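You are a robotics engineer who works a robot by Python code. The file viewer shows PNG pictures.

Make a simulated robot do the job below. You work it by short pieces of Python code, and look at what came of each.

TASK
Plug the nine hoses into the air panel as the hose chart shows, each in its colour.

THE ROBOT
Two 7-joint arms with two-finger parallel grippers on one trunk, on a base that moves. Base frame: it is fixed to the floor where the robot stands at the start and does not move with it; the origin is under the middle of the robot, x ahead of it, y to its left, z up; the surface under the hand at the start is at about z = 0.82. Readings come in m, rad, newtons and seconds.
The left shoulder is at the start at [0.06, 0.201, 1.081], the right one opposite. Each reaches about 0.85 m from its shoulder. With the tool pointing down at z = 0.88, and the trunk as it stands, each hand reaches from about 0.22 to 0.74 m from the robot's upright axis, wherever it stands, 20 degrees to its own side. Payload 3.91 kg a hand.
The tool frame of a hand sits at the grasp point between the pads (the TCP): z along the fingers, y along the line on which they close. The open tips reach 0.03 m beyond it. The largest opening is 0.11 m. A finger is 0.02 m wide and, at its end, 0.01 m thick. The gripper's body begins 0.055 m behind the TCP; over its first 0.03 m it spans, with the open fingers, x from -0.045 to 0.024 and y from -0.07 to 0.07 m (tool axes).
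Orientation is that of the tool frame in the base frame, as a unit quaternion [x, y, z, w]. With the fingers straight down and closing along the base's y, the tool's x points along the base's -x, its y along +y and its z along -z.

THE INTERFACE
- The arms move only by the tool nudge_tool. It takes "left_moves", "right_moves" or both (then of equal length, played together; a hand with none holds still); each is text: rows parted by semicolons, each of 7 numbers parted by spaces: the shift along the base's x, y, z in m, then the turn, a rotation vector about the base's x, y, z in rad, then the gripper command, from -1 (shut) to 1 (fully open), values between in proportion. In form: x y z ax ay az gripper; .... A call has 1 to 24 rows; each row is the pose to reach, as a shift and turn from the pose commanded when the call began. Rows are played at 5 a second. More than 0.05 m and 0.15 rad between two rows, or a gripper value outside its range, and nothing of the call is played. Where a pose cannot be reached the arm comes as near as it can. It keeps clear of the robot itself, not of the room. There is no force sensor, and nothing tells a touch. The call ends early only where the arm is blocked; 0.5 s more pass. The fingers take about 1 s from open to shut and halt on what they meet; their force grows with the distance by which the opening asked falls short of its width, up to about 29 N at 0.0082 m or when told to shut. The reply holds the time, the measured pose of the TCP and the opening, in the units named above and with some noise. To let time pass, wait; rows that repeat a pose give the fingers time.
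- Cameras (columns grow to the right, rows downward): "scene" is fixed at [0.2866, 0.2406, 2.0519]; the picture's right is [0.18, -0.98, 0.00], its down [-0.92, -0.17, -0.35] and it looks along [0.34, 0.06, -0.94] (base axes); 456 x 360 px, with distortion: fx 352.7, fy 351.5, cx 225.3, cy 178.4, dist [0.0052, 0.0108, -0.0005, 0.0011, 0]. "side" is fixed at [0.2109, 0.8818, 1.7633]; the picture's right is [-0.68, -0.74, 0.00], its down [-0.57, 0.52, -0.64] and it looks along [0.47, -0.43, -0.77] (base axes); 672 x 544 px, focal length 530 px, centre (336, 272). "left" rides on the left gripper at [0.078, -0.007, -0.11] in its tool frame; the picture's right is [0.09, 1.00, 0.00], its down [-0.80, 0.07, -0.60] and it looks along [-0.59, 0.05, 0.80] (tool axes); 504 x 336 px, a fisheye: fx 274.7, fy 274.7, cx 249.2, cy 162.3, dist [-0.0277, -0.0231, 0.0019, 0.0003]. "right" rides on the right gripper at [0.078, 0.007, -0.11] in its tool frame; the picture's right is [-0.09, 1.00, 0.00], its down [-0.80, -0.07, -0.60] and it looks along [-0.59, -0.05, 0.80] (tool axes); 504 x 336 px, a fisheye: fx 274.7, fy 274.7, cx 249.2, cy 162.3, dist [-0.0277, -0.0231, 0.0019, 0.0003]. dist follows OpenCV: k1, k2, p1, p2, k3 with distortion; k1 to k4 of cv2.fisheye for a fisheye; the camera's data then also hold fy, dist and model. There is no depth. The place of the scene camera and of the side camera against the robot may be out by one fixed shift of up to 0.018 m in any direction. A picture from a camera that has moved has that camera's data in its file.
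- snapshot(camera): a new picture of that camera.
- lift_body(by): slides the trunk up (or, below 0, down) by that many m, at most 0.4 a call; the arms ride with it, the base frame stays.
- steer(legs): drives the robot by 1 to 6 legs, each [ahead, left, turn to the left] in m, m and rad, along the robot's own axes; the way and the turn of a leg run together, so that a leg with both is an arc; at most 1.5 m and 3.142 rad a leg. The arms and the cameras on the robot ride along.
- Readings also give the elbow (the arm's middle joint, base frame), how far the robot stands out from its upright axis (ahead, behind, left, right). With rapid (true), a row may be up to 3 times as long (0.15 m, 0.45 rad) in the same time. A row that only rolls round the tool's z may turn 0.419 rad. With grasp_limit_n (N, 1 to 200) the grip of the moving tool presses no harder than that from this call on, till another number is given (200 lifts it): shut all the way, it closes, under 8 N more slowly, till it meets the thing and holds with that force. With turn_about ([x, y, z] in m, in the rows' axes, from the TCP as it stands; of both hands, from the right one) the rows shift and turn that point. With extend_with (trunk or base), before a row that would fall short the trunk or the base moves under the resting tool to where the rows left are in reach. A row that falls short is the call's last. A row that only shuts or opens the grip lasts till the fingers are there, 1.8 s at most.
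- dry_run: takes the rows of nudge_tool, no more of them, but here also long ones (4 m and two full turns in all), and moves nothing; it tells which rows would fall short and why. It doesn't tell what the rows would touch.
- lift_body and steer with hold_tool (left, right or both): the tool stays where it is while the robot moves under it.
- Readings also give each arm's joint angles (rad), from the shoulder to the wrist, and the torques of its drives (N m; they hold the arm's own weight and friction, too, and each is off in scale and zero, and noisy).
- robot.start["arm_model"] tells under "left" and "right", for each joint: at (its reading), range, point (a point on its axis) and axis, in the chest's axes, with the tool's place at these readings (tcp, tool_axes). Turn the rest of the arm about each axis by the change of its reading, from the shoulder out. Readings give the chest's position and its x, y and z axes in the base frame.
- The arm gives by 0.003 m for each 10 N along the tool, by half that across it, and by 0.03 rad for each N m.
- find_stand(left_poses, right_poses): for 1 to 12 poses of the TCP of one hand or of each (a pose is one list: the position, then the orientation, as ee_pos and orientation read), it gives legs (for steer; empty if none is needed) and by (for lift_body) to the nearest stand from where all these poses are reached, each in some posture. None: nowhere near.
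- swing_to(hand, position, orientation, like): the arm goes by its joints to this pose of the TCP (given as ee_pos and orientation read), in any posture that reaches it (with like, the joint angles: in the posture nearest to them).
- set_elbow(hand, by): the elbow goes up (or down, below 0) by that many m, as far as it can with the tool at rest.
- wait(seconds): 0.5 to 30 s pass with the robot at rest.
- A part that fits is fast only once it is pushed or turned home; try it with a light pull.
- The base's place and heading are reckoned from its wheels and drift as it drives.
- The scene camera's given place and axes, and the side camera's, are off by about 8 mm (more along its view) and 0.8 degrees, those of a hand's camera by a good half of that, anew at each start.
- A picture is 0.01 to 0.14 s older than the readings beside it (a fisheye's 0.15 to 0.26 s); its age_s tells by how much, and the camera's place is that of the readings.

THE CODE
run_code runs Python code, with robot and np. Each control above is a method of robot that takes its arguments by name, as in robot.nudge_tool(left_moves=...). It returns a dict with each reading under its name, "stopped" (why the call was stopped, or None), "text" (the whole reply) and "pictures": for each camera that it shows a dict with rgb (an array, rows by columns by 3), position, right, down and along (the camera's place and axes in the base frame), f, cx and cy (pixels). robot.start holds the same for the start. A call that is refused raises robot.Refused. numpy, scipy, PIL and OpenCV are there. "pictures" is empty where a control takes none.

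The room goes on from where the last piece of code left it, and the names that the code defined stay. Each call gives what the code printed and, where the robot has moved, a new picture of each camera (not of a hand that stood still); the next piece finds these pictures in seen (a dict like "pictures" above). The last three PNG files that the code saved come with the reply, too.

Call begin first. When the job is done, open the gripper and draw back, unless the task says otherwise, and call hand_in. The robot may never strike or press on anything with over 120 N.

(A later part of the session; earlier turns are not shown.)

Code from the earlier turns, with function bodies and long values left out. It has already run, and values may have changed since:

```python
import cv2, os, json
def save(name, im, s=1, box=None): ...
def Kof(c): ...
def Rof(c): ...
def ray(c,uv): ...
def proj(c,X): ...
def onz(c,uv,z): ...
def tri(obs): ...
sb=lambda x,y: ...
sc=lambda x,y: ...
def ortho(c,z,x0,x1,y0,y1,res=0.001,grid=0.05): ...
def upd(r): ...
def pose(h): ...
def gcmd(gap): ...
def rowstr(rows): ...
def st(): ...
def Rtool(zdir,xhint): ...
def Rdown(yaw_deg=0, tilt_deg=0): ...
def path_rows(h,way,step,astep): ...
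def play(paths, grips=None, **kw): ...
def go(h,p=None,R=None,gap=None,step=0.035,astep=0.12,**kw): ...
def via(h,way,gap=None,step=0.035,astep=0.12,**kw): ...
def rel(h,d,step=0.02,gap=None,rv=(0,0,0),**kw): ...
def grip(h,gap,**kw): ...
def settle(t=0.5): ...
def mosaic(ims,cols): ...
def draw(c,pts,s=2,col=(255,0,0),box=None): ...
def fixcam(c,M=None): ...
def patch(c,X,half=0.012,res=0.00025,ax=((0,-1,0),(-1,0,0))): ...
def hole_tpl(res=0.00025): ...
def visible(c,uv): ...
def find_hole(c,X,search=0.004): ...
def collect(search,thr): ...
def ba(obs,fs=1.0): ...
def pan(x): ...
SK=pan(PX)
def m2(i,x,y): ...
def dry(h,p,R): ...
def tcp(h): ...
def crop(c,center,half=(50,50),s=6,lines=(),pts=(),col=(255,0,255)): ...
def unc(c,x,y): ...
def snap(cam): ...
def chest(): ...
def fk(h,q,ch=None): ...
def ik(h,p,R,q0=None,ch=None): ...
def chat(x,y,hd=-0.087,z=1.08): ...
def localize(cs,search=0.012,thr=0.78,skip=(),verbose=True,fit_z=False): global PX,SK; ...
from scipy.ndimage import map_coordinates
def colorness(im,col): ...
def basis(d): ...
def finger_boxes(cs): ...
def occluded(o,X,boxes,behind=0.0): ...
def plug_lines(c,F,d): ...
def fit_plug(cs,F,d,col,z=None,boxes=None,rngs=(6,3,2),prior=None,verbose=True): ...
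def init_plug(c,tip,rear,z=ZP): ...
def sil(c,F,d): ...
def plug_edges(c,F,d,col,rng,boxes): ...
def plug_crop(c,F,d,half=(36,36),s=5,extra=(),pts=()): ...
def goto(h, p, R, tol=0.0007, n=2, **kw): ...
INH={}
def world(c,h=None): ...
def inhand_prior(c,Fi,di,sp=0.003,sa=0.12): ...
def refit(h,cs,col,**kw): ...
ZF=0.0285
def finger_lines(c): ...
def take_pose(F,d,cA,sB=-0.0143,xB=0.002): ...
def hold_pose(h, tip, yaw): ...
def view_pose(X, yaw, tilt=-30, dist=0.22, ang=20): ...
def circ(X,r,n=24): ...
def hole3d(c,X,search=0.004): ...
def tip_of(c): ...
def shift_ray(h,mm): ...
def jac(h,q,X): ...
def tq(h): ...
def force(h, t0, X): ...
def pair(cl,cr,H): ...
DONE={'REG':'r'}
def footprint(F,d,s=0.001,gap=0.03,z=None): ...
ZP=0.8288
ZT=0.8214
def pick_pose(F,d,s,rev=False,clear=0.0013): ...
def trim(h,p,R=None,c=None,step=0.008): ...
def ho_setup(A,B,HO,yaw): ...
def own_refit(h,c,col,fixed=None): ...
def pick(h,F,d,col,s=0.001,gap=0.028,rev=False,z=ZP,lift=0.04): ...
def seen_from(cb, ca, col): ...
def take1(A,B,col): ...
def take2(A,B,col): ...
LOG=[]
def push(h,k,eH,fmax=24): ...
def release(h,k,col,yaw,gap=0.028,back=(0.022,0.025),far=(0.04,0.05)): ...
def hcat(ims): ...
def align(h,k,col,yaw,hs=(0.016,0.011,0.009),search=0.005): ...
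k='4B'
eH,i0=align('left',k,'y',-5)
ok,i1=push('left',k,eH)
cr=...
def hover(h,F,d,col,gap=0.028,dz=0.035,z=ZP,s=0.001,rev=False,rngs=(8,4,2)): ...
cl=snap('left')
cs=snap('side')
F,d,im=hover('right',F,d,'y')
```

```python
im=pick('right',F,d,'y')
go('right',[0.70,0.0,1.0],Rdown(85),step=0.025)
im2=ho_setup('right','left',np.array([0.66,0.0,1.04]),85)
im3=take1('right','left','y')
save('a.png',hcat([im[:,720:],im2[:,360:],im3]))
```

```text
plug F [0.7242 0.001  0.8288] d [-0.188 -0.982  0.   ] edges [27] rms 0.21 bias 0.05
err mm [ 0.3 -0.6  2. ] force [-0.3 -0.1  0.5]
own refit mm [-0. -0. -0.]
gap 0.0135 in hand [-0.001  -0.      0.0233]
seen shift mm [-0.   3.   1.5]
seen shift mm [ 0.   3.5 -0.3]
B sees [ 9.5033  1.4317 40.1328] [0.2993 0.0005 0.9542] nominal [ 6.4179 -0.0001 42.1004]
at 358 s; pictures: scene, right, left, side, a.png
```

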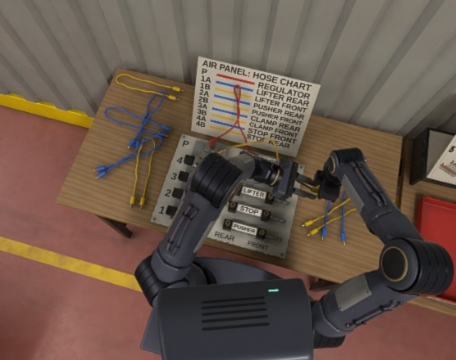

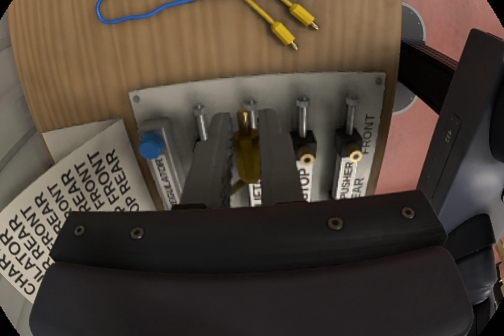

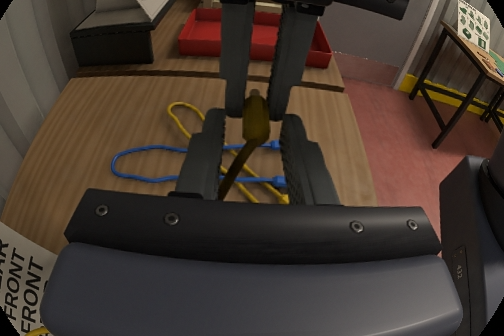

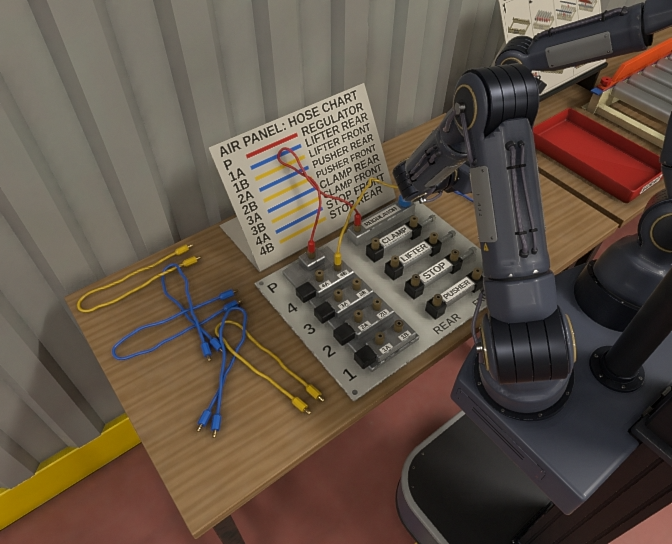

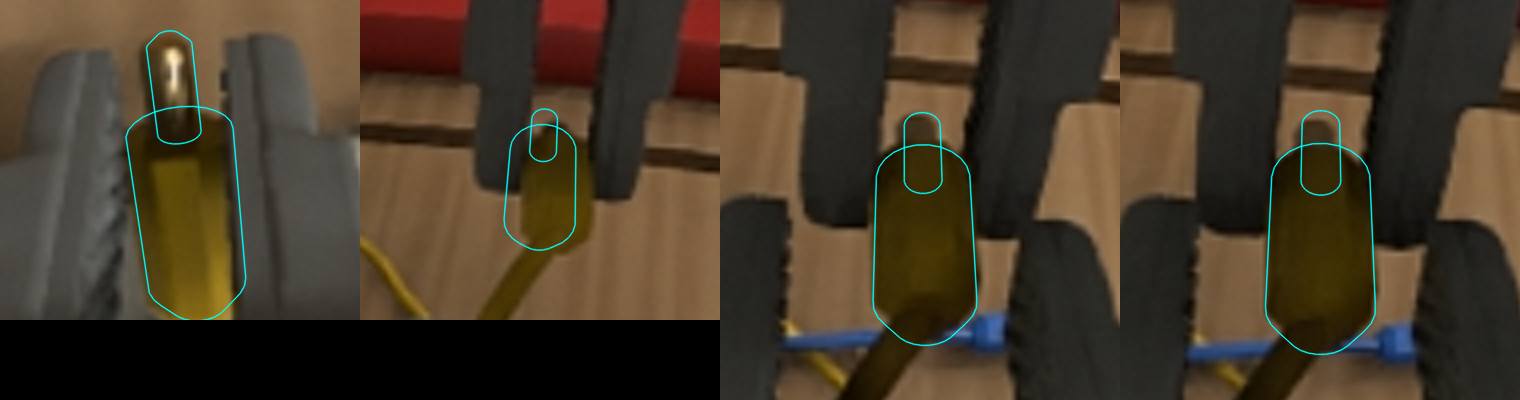

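```python
HO=np.array([0.66,0.0,1.04]); dH=Rdown(85).apply([1,0,0])
go('left',HO-dH*0.09-Rdown(85,72).apply([0,0,0.03])+[0,0,0.02],Rdown(85,76),gap=0.06)
go('right',None,Rdown(5)); settle(); ca=snap('right'); cb=snap('left')
save('a.png',hcat([plug_crop(cb,*world(ca),(36,30),10,finger_lines(ca)),crop(ca,(248,150),(40,50),6,plug_lines(ca,*world(ca)),col=(0,255,255))]))
```

```text
at 362 s; pictures: scene, right, left, side, a.png
```

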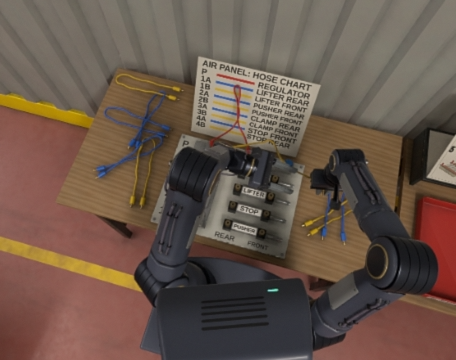

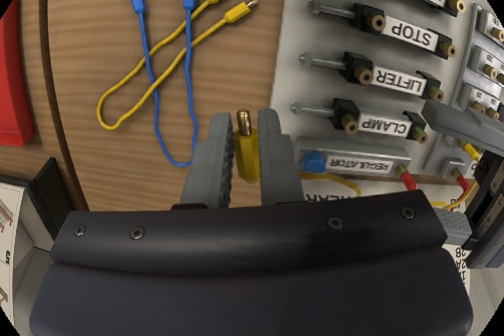

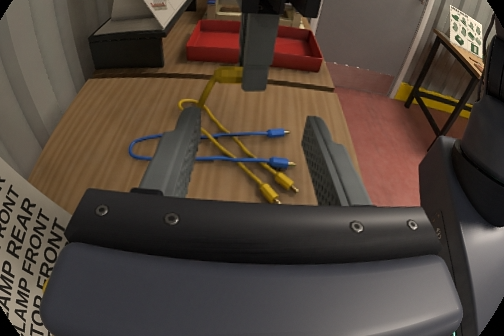

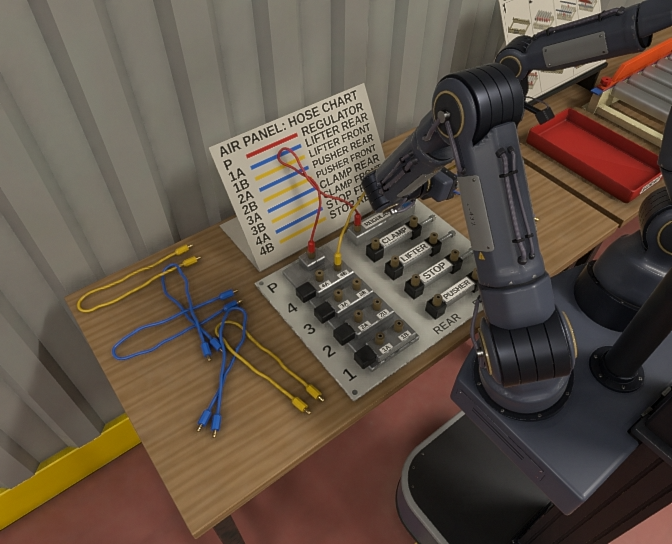

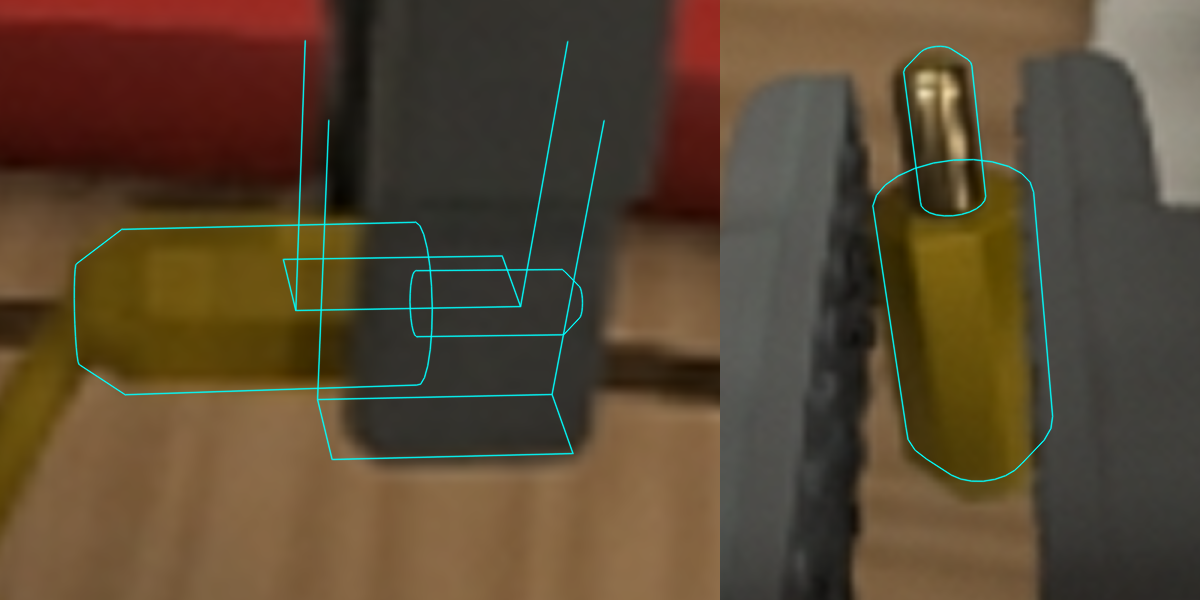

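```python
def colorness(im,col):
    f=cv2.GaussianBlur(im.astype(np.float32),(0,0),0.5); R,Gc,B=f[...,0],f[...,1],f[...,2]
    if col=='y': return np.clip(((np.minimum(R,Gc*1.2)-B)/(R+3)-0.5)/0.2,0,1)*np.clip((Gc/(R+0.5)-0.6)/0.1,0,1)
    if col=='b': return np.clip(((B-R)/(B+5)-0.22)/0.25,0,1)
    if col=='r': return np.clip(((R-Gc)/(R+5)-0.4)/0.2,0,1)
INH['right']=(np.array([-0.0025,-0.0005,0.0218]),np.array([1.,0,0.02]))
ca=snap('right'); own_refit('right',ca,'y',fixed=[0,0,1])
go('right',HO+[0,0,0.023],Rdown(85)); settle()
im3=take1('right','left','y'); save('a.png',im3)
```

```text
own refit mm [1.46 0.2  0.  ]
seen shift mm [-0.1  1.8  4. ]
seen shift mm [-0.   1.1  1.9]
B sees [ 7.3409  0.1561 39.1724] [0.3068 0.002  0.952 ] nominal [ 6.4061 -0.0004 42.0608]
at 369 s; pictures: scene, right, left, side, a.png
```

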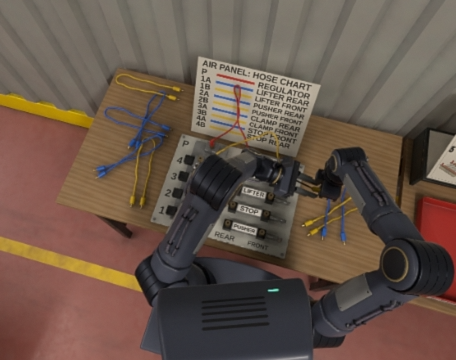

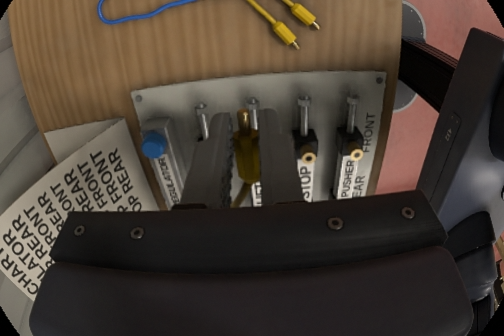

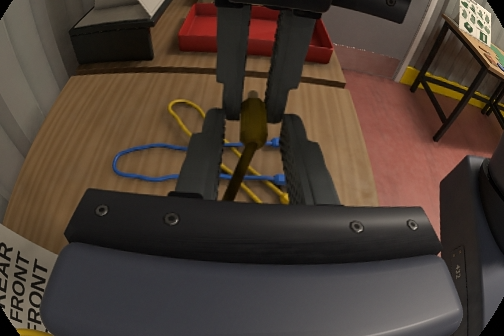

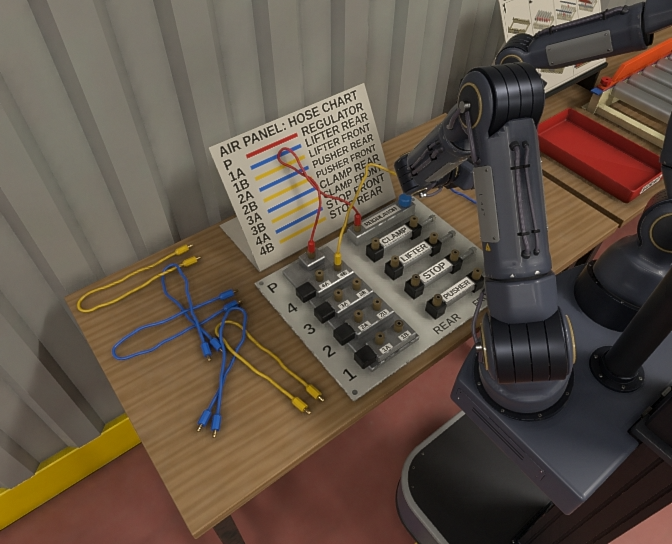

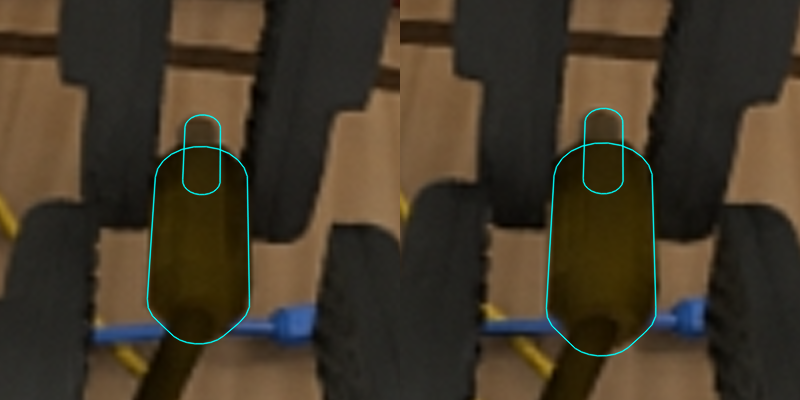

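```python
im=take2('right','left','y')
k='SR'
via('left',[hold_pose('left',[0.64,0.13,1.04],10),hold_pose('left',SK[k]+[-0.01,0,0.05],-5)],step=0.025,astep=0.1)
eH,i0=align('left',k,'y',-5); st(); save('a.png',hcat([im,i0]))
```

```text
gap 0.0137
own refit mm [0.28 0.22 0.12]
(array([0.007 , 0.0002, 0.0406]), array([0.3068, 0.    , 0.9518]))
own refit mm [ 0.1  -0.26  0.06]
hole off [0.3 0.7 0. ] score 0.86 rel [ -0.5  -0.9 -15.4] lean [ 0.001 -0.005 -1.   ]
hole off [-0.3 -1.3  0. ] score 0.84 rel [ -0.3  -0.8 -15.1] lean [-0.001 -0.005 -1.   ]
hole off [-1.4 -2.1  0. ] score 0.83 rel [ -1.4  -0.2 -14.8] lean [ 0.    -0.005 -1.   ]
left [0.6126 0.2636 0.9472] z [ 0.305 -0.033 -0.952] x [-0.948  0.084 -0.307] gap 0.0137 q [-1.09  0.74 -0.76  2.29  0.28  0.14  0.18]
right [ 0.6508 -0.0892  1.092 ] z [ 0.     0.006 -1.   ] x [-0.093 -0.996 -0.006] gap 0.0698 q [-0.1   0.29 -0.11  1.73 -0.34  1.14 -1.43]
t 383.9 base [0.2364, 0.2109, -0.091] chest [0.239, 0.21, 1.1189]
at 384 s; pictures: scene, right, left, side, a.png
```

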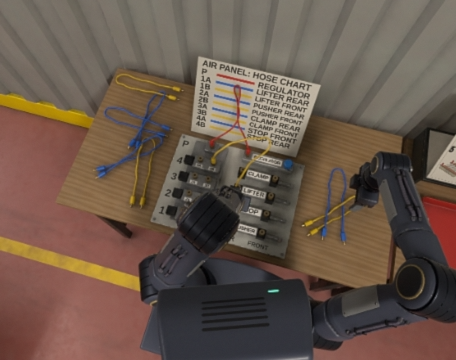

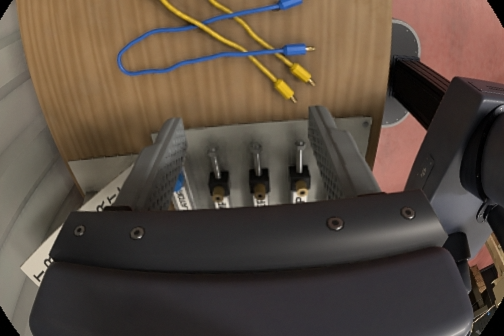

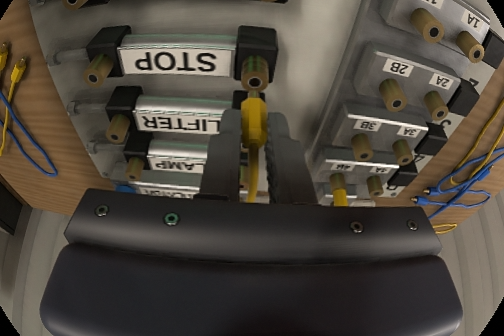

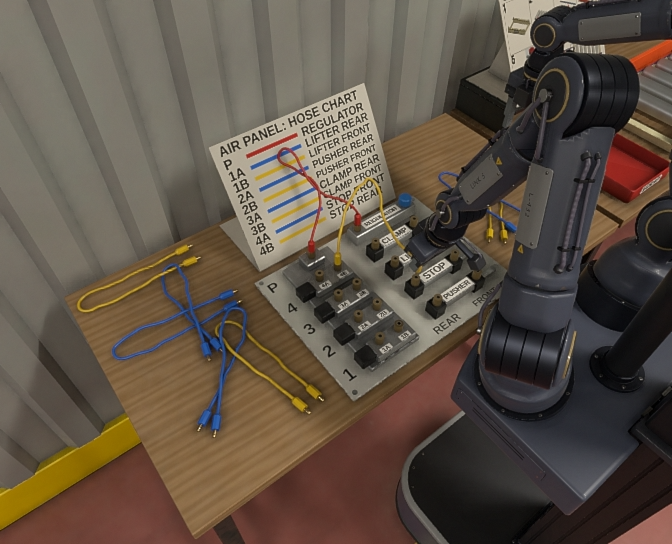

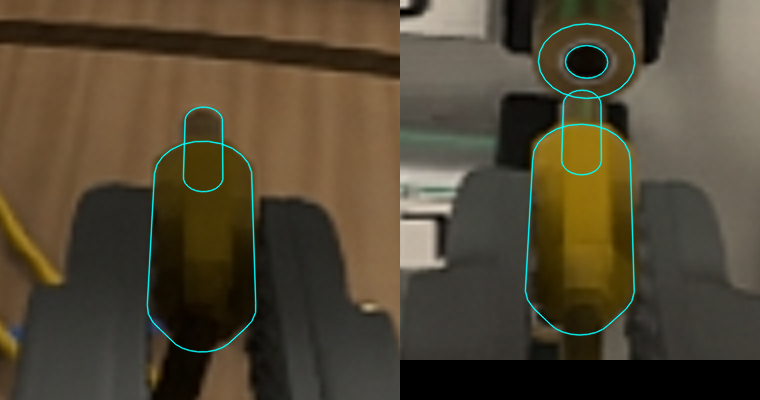

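```python
ok,i1=push('left',k,eH)
if ok:
    i2=release('left',k,'y',-5,back=(0.015,0.03),far=(0.015,0.06)); go('left',[0.60,0.50,1.12],Rdown(-5,10)); settle(1)
    save('a.png',hcat([i1,i2]))
else: save('a.png',i1)
```

```text
cmd -4.0 tip [-0.7  0.1 -4.4] F [ 1.5 -0.4 -1.2]
cmd -8.0 tip [-0.9 -0.  -8.1] F [ 2.2 -0.4 -5.4]
cmd -14.0 tip [ -1.    0.4 -10.5] F [  2.9  -0.6 -12.1]
cmd -17.0 tip [ -0.1   0.2 -14.7] F [  3.2  -0.5 -12.4]
cmd -20.0 tip [ -1.4   1.  -15.3] F [  3.8  -1.8 -20.1]
cmd -23.0 tip [ -0.3   0.4 -14.6] F [  2.5  -2.7 -25.2]
eased [-2.4  1.4 10. ] seat depth -15.0 OK
at 395 s; pictures: scene, left, side, a.png
```

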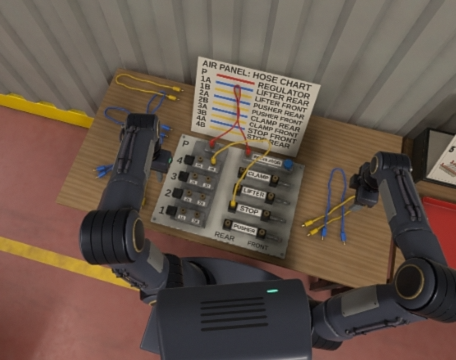

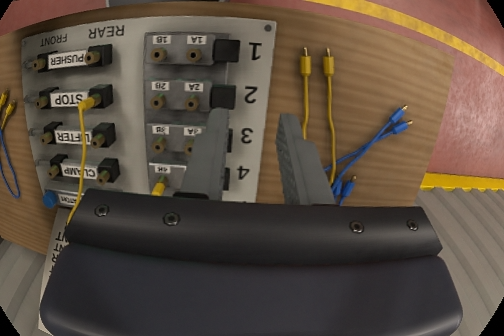

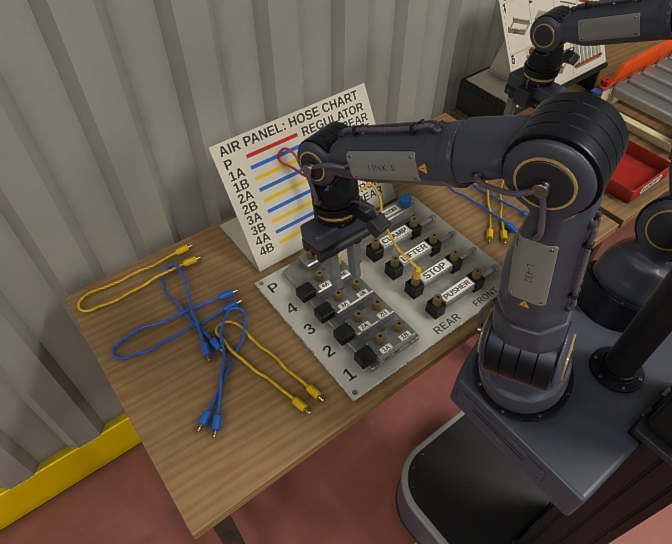

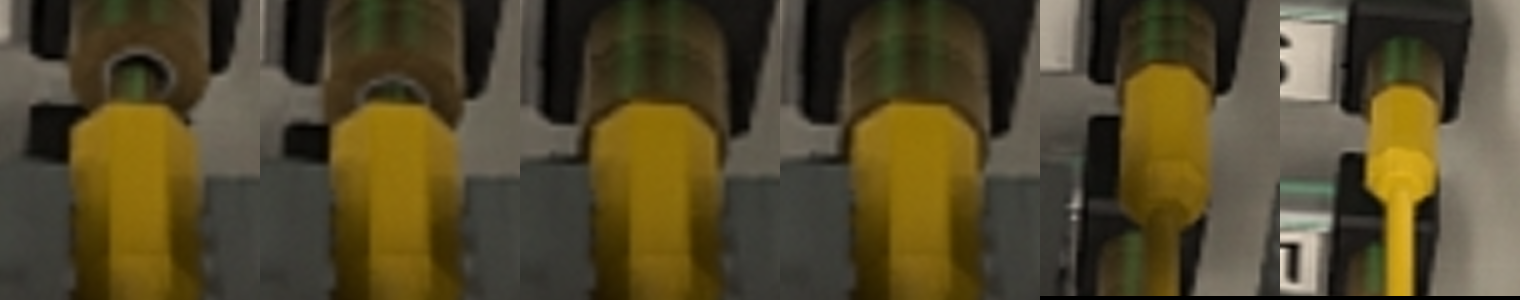

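```python
def push(h,k,eH,fmax=24):
    e,H=eH; rel(h,e+[0,0,0.002]); t0=tq(h); zc=0.002; ims=[]; dep=[]; L=[]
    def step(dz):
        nonlocal zc
        rel(h,[0,0,-dz],step=0.003); zc-=dz; c=snap(h); f=force(h,t0,H); d=(tip_of(c)-H)*1000; dep.append(d[2])
        L.append('%.0f:%.1f/%.0fN'%(zc*1000,d[2],f[2])); return c,f,d
    shot=lambda c: crop(c,proj(c,c['Tp']+c['TR']@INH[h][0]),(24,30),4)
    c,f,d=step(0.006); ims.append(shot(c))
    if f[2]<-7 and d[2]>-2.5:
        print(L,f,'BLOCKED at the mouth'); rel(h,[0,0,0.012]); return False,np.hstack(ims)
    c,f,d=step(0.004); ims.append(shot(c))
    if f[2]<-11 and d[2]>-3.5:
        print(L,f,'BLOCKED at the mouth'); rel(h,[0,0,0.016]); return False,np.hstack(ims)
    c,f,d=step(0.006)
    for i in range(7):
        c,f,d=step(0.003)
        if f[2]<-fmax: break
    print(' '.join(L),'lateral',f[:2].round(1))
    seat=np.mean(dep[-2:]); ok=seat<-12.3 and f[2]<-fmax+3
    for i in range(4):
        rel(h,[0,0,min(0.006,max(0.001,(-f[2]-2)/3800))],step=0.004); f=force(h,t0,H)
        if f[2]>-5: break
    c=snap(h); ims.append(shot(c)); print('eased',f.round(1),'seat depth',round(seat,1),'OK' if ok else 'NOT SEATED')
    LOG.append((k,h,seat,f)); return ok,np.hstack(ims)
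go('left',[0.62,0.62,1.10],Rdown(-5,0)); settle(1)
cs=snap('side'); cc=snap('scene')
def hose3d(ca,cb,col,lo,hi,res=0.003,thr=0.35):
    g=[np.arange(lo[i],hi[i],res) for i in range(3)]; X=np.stack(np.meshgrid(*g,indexing='ij'),-1).reshape(-1,3); ok=np.ones(len(X),bool)
    for c in(ca,cb):
        idx=np.nonzero(ok)[0]; u=proj(c,X[idx]); v=map_coordinates(colorness(c['rgb'],col),[u[:,1],u[:,0]],order=1); ok[idx[v<thr]]=False
    return X[ok]
for a,b in(((372,180),(267,140)),((385,222),(248,168)),((403,248),(238,183))): print(tri([(cs,a),(cc,b)]))
save('a.png',hcat([crop(cs,(385,240),(110,110),3),crop(cc,(235,170),(82,82),4)]))
```

```text
(array([0.836 , 0.1835, 0.9729]), [array([-0.5, -0.4]), array([0.1, 0.4])])
(array([0.7396, 0.2328, 0.9372]), [array([0.7, 0.5]), array([-0.1, -0.6])])
(array([0.6727, 0.2557, 0.9294]), [array([-2.5, -1.9]), array([0.2, 2. ])])
at 398 s; pictures: scene, left, side, a.png
```

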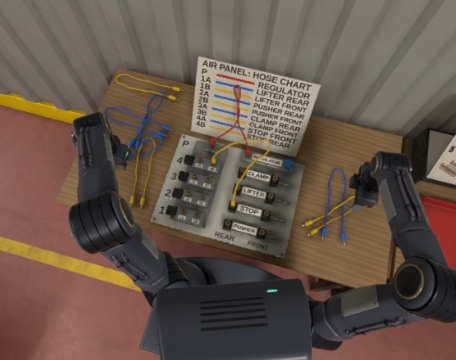

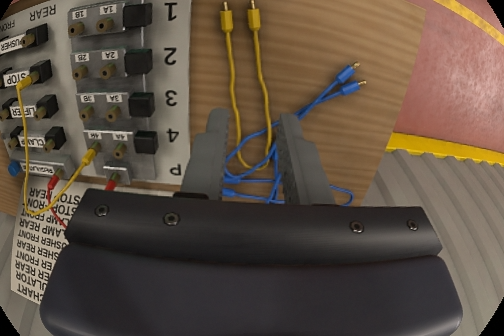

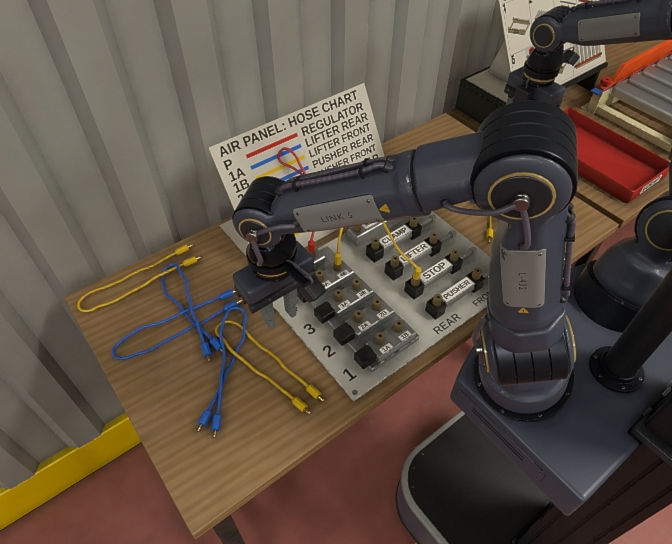

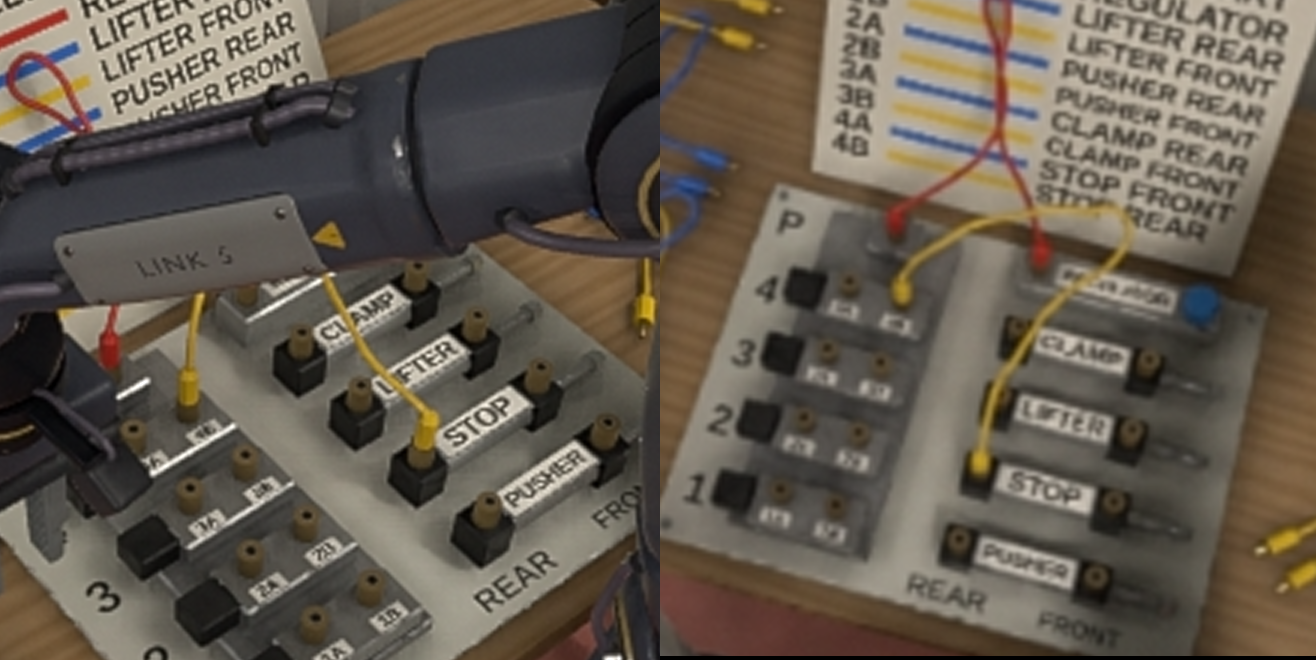

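```python
upd(robot.steer(legs=[[-0.07,0.02,0.0]])); settle(1)
go('left',[0.60,0.33,1.05],Rdown(-5,0),gap=0.08); settle(); c=snap('left'); localize([c],skip=DONE)
go('left',[0.60,0.31,1.06],Rdown(20,0)); settle(); c2=snap('left'); localize([c,c2],skip=DONE,search=0.004)
go('right',[0.60,-0.08,0.94],Rdown(-5,0),gap=0.10); settle(); cr=snap('right'); st()
save('a.png',ortho(cr,0.828,0.52,0.74,-0.20,0.05,res=0.0003,grid=0.02))
```

```text
holes 12 shift [-0.0006  0.0007 -0.0001 -0.0067] med res 0.1
holes 12 shift [-0.     -0.      0.      0.0001] med res 0.11
holes 20 shift [-0.     -0.0002 -0.     -0.0007] med res 0.2
holes 20 shift [-0.     -0.      0.      0.0001] med res 0.19
left [0.6011 0.3084 1.0615] z [ 0.002  0.002 -1.   ] x [-0.942 -0.335 -0.002] gap 0.0798 q [-1.15  0.73 -1.13  1.82  0.35  1.03  0.37]
right [ 0.6008 -0.0799  0.9403] z [-0.004  0.002 -1.   ] x [-0.996  0.09   0.004] gap 0.0997 q [-0.17  0.64 -0.43  1.8  -0.15  0.7  -0.07]
t 408.2 base [0.1707, 0.2403, -0.088] chest [0.171, 0.2379, 1.1203]
at 408 s; pictures: scene, right, left, side, a.png
```

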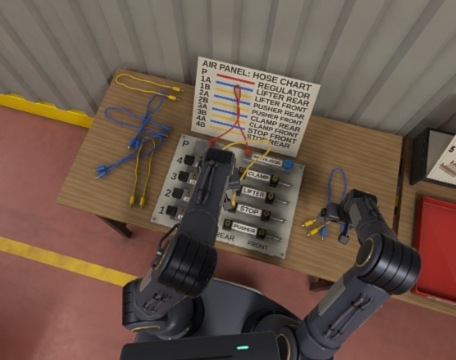

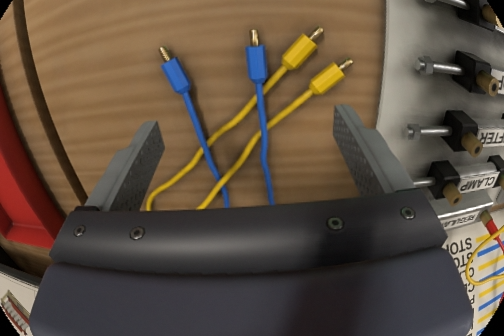

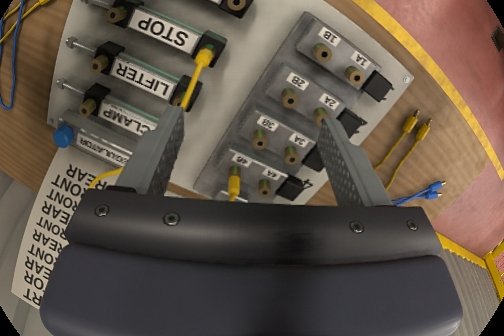

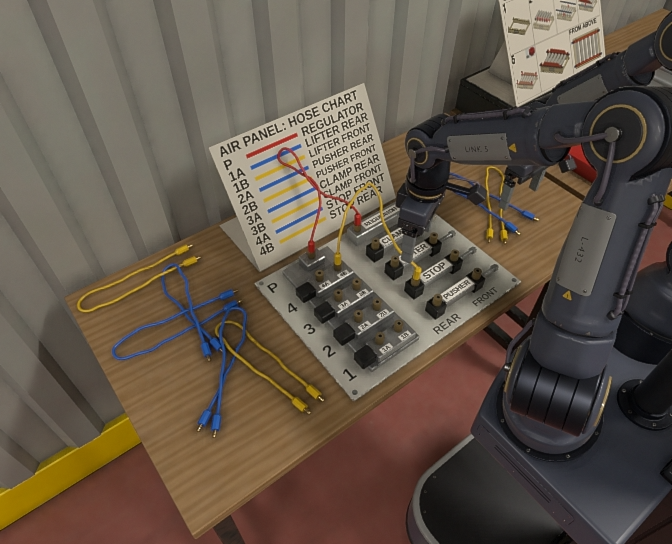

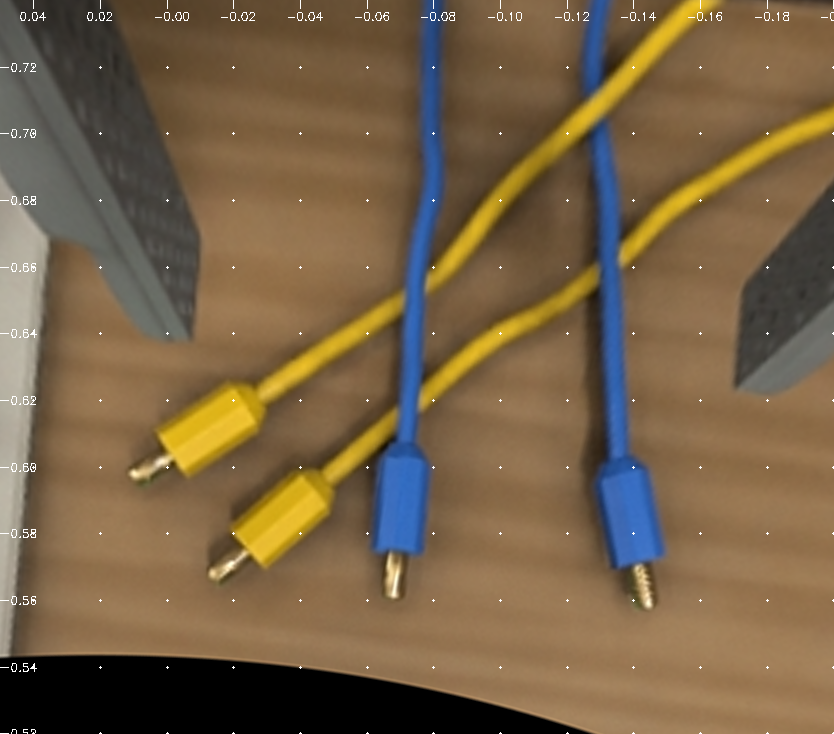

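```python
go('left',[0.58,0.40,1.10],Rdown(10,0))
go('right',[0.76,-0.125,0.93],Rdown(-5,0),gap=0.10); settle(); cr=snap('right')
save('a.png',ortho(cr,0.825,0.68,0.88,-0.25,-0.02,res=0.0004,grid=0.02))
```

```text
at 411 s; pictures: scene, right, left, side, a.png
```

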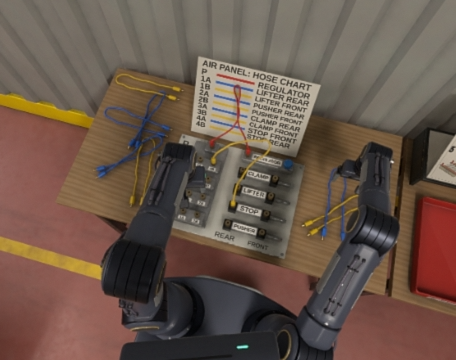

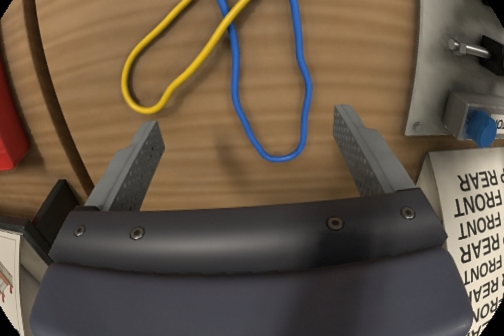

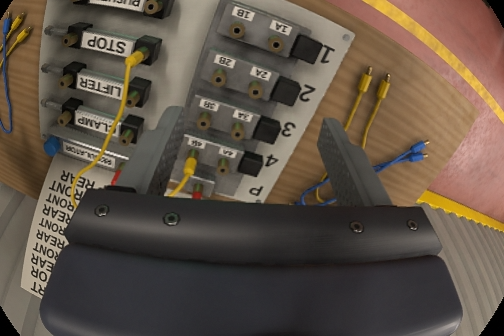

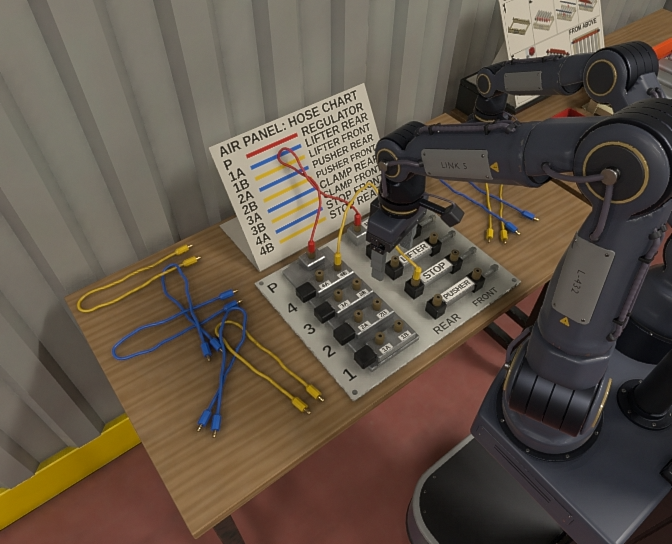

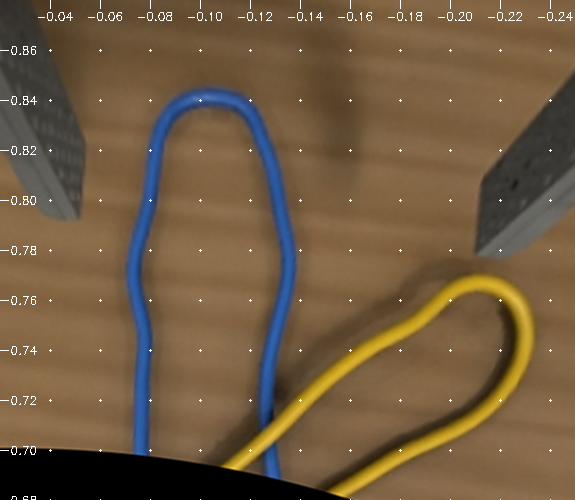

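```python
def pinch(h,xy,yaw,gap=0.022,dz=0.0):
    R=Rdown(yaw,0); zt=ZT+ZF+0.001+dz
    go(h,[xy[0],xy[1],zt+0.02],R,gap=gap); c=snap(h); t0=tq(h)
    X=np.array([xy[0],xy[1],ZT]); im=crop(c,proj(c,X),(50,45),3,footprint(X,R.apply([1,0,0]),0,gap),col=(0,255,255))
    c=trim(h,[xy[0],xy[1],zt],R,c,step=0.006); print(c['Tp'],force(h,t0,c['Tp']).round(1),'gap',grip(h,0.001)); return im
im=pinch('right',(0.755,-0.131),-11)
via('right',[([0.80,-0.135,0.865],Rdown(-8,-8)),([0.87,-0.14,0.90],Rdown(-5,-22)),([0.89,-0.14,0.98],Rdown(-5,-30))],step=0.015); settle(); st()
save('a.png',im)
```

```text
[ 0.7547 -0.1314  0.8506] [0.1 0.2 0.3] gap 0.0054
left [0.5805 0.3989 1.1006] z [ 0.002  0.004 -1.   ] x [-0.985 -0.175 -0.002] gap 0.0798 q [-1.19  0.47 -1.28  1.9   0.11  1.08  0.17]
right [ 0.8923 -0.1391  0.9779] z [ 0.501 -0.045 -0.865] x [-0.862  0.068 -0.503] gap 0.0054 q [ 0.06  1.08 -0.24  0.8  -0.04  0.7  -0.2 ]
t 418.9 base [0.1707, 0.2403, -0.088] chest [0.1738, 0.2377, 1.1198]
at 419 s; pictures: scene, right, side, a.png
```

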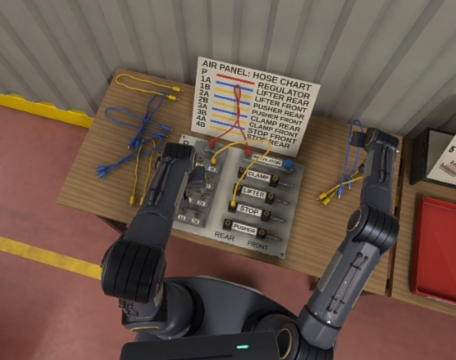

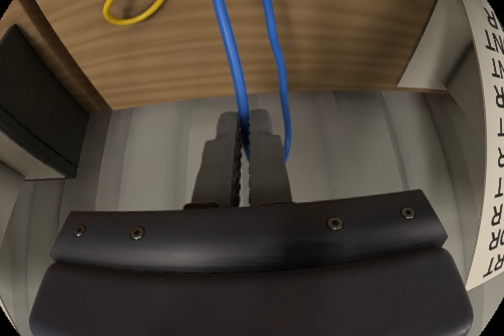

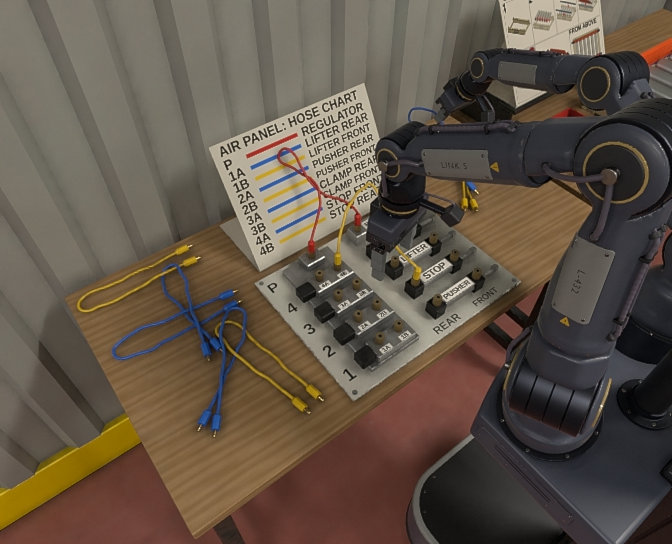

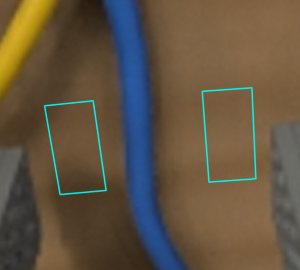

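```python
go('left',[0.64,0.10,1.05],Rdown(-60,-15),gap=0.10) if False else None
via('left',[([0.58,0.25,1.12],Rdown(40,20)),([0.64,0.06,1.05],Rdown(85,55))],gap=0.10); settle(); cl=snap('left'); st()
save('a.png',cl['rgb'][:200,60:400],4)
```

```text
left [0.6401 0.0608 1.0485] z [-0.068 -0.819 -0.57 ] x [-0.047 -0.568  0.821] gap 0.0998 q [-0.88  1.   -0.77  1.6   1.52  1.13  1.  ]
right [ 0.8922 -0.1395  0.9784] z [ 0.501 -0.045 -0.865] x [-0.862  0.068 -0.503] gap 0.0054 q [ 0.06  1.07 -0.25  0.8  -0.04  0.7  -0.2 ]
t 422.9 base [0.1707, 0.2403, -0.088] chest [0.1728, 0.2367, 1.1194]
at 423 s; pictures: scene, left, side, a.png
```

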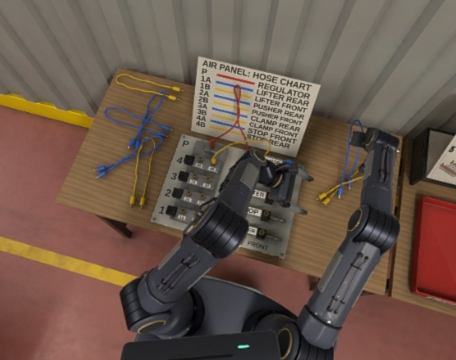

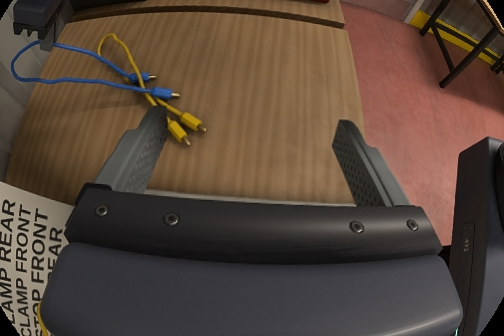

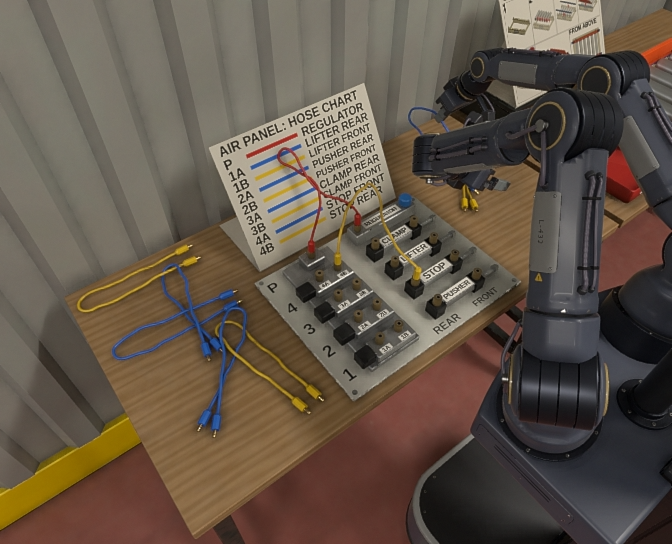

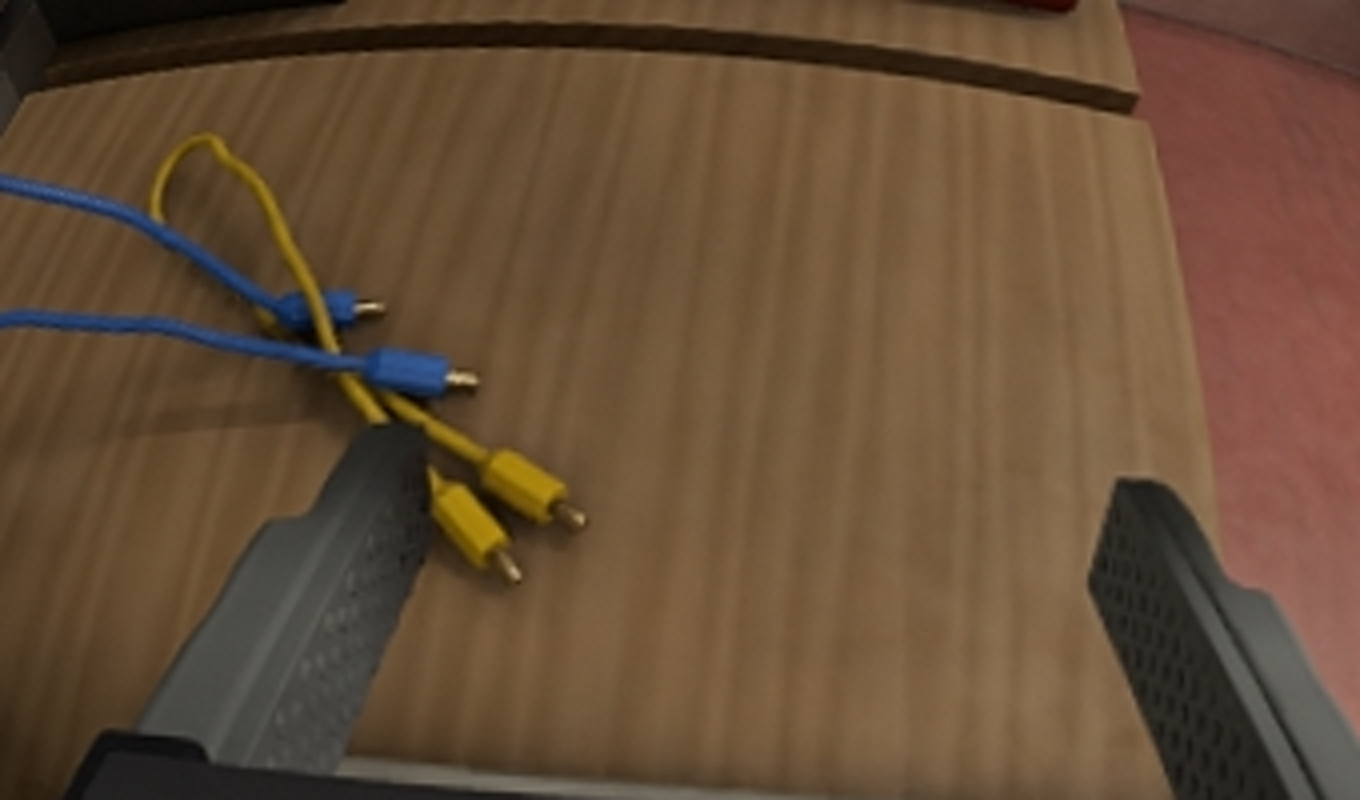

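```python
go('right',[0.87,-0.14,1.10],Rdown(-5,-45),step=0.015); settle(); cl=snap('left'); st()
save('a.png',cl['rgb'][:200,0:300],4)
```

```text
left [0.6398 0.0606 1.0488] z [-0.068 -0.819 -0.57 ] x [-0.047 -0.568  0.821] gap 0.0998 q [-0.88  1.   -0.77  1.6   1.52  1.13  1.  ]
right [ 0.8704 -0.14    1.0992] z [ 0.702 -0.057 -0.709] x [-0.707  0.061 -0.705] gap 0.0054 q [ 0.    0.76 -0.22  1.12 -0.04  0.46 -0.22]
t 425.7 base [0.1707, 0.2403, -0.088] chest [0.1726, 0.2367, 1.1194]
at 426 s; pictures: scene, right, side, a.png
```

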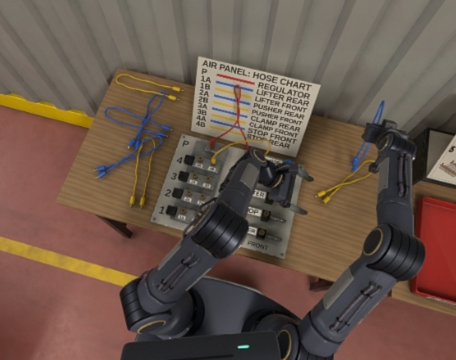

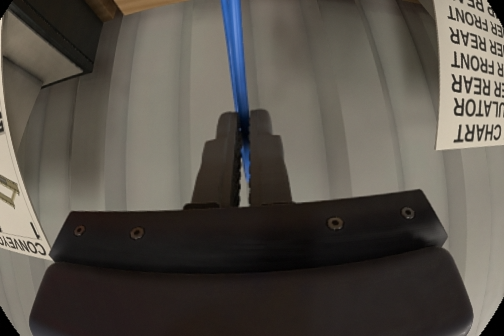

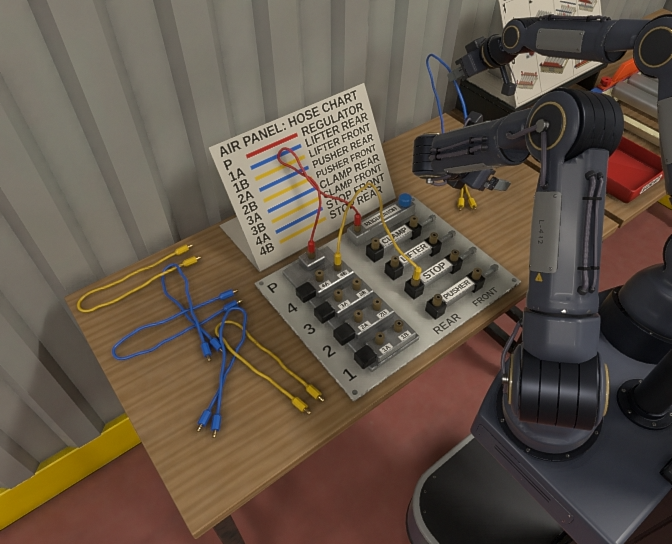

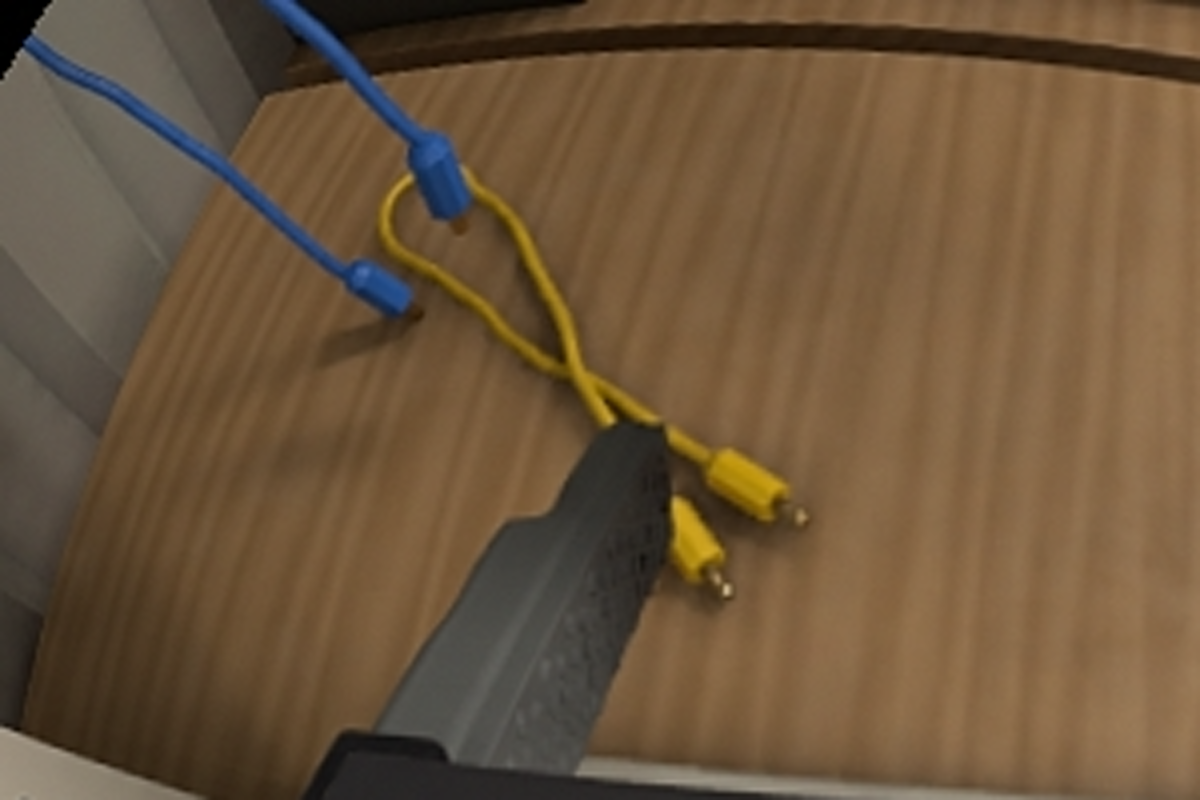

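```python
go('left',[0.60,0.22,1.10],Rdown(85,60))
via('right',[([0.87,-0.14,1.15],None),([0.62,-0.17,1.15],Rdown(-5,-30))],step=0.02); settle(1); cl=snap('left'); i0=cl['rgb'][:200,60:440]
via('right',[([0.62,-0.17,1.06],Rdown(-5,-30)),([0.68,-0.17,0.96],Rdown(-5,-20)),([0.74,-0.17,0.89],Rdown(-5,-5))],step=0.015); settle(); cl=snap('left')
save('a.png',np.hstack([i0,cl['rgb'][:200,60:440]]),2)
```

```text
at 438 s; pictures: scene, right, left, side, a.png
```

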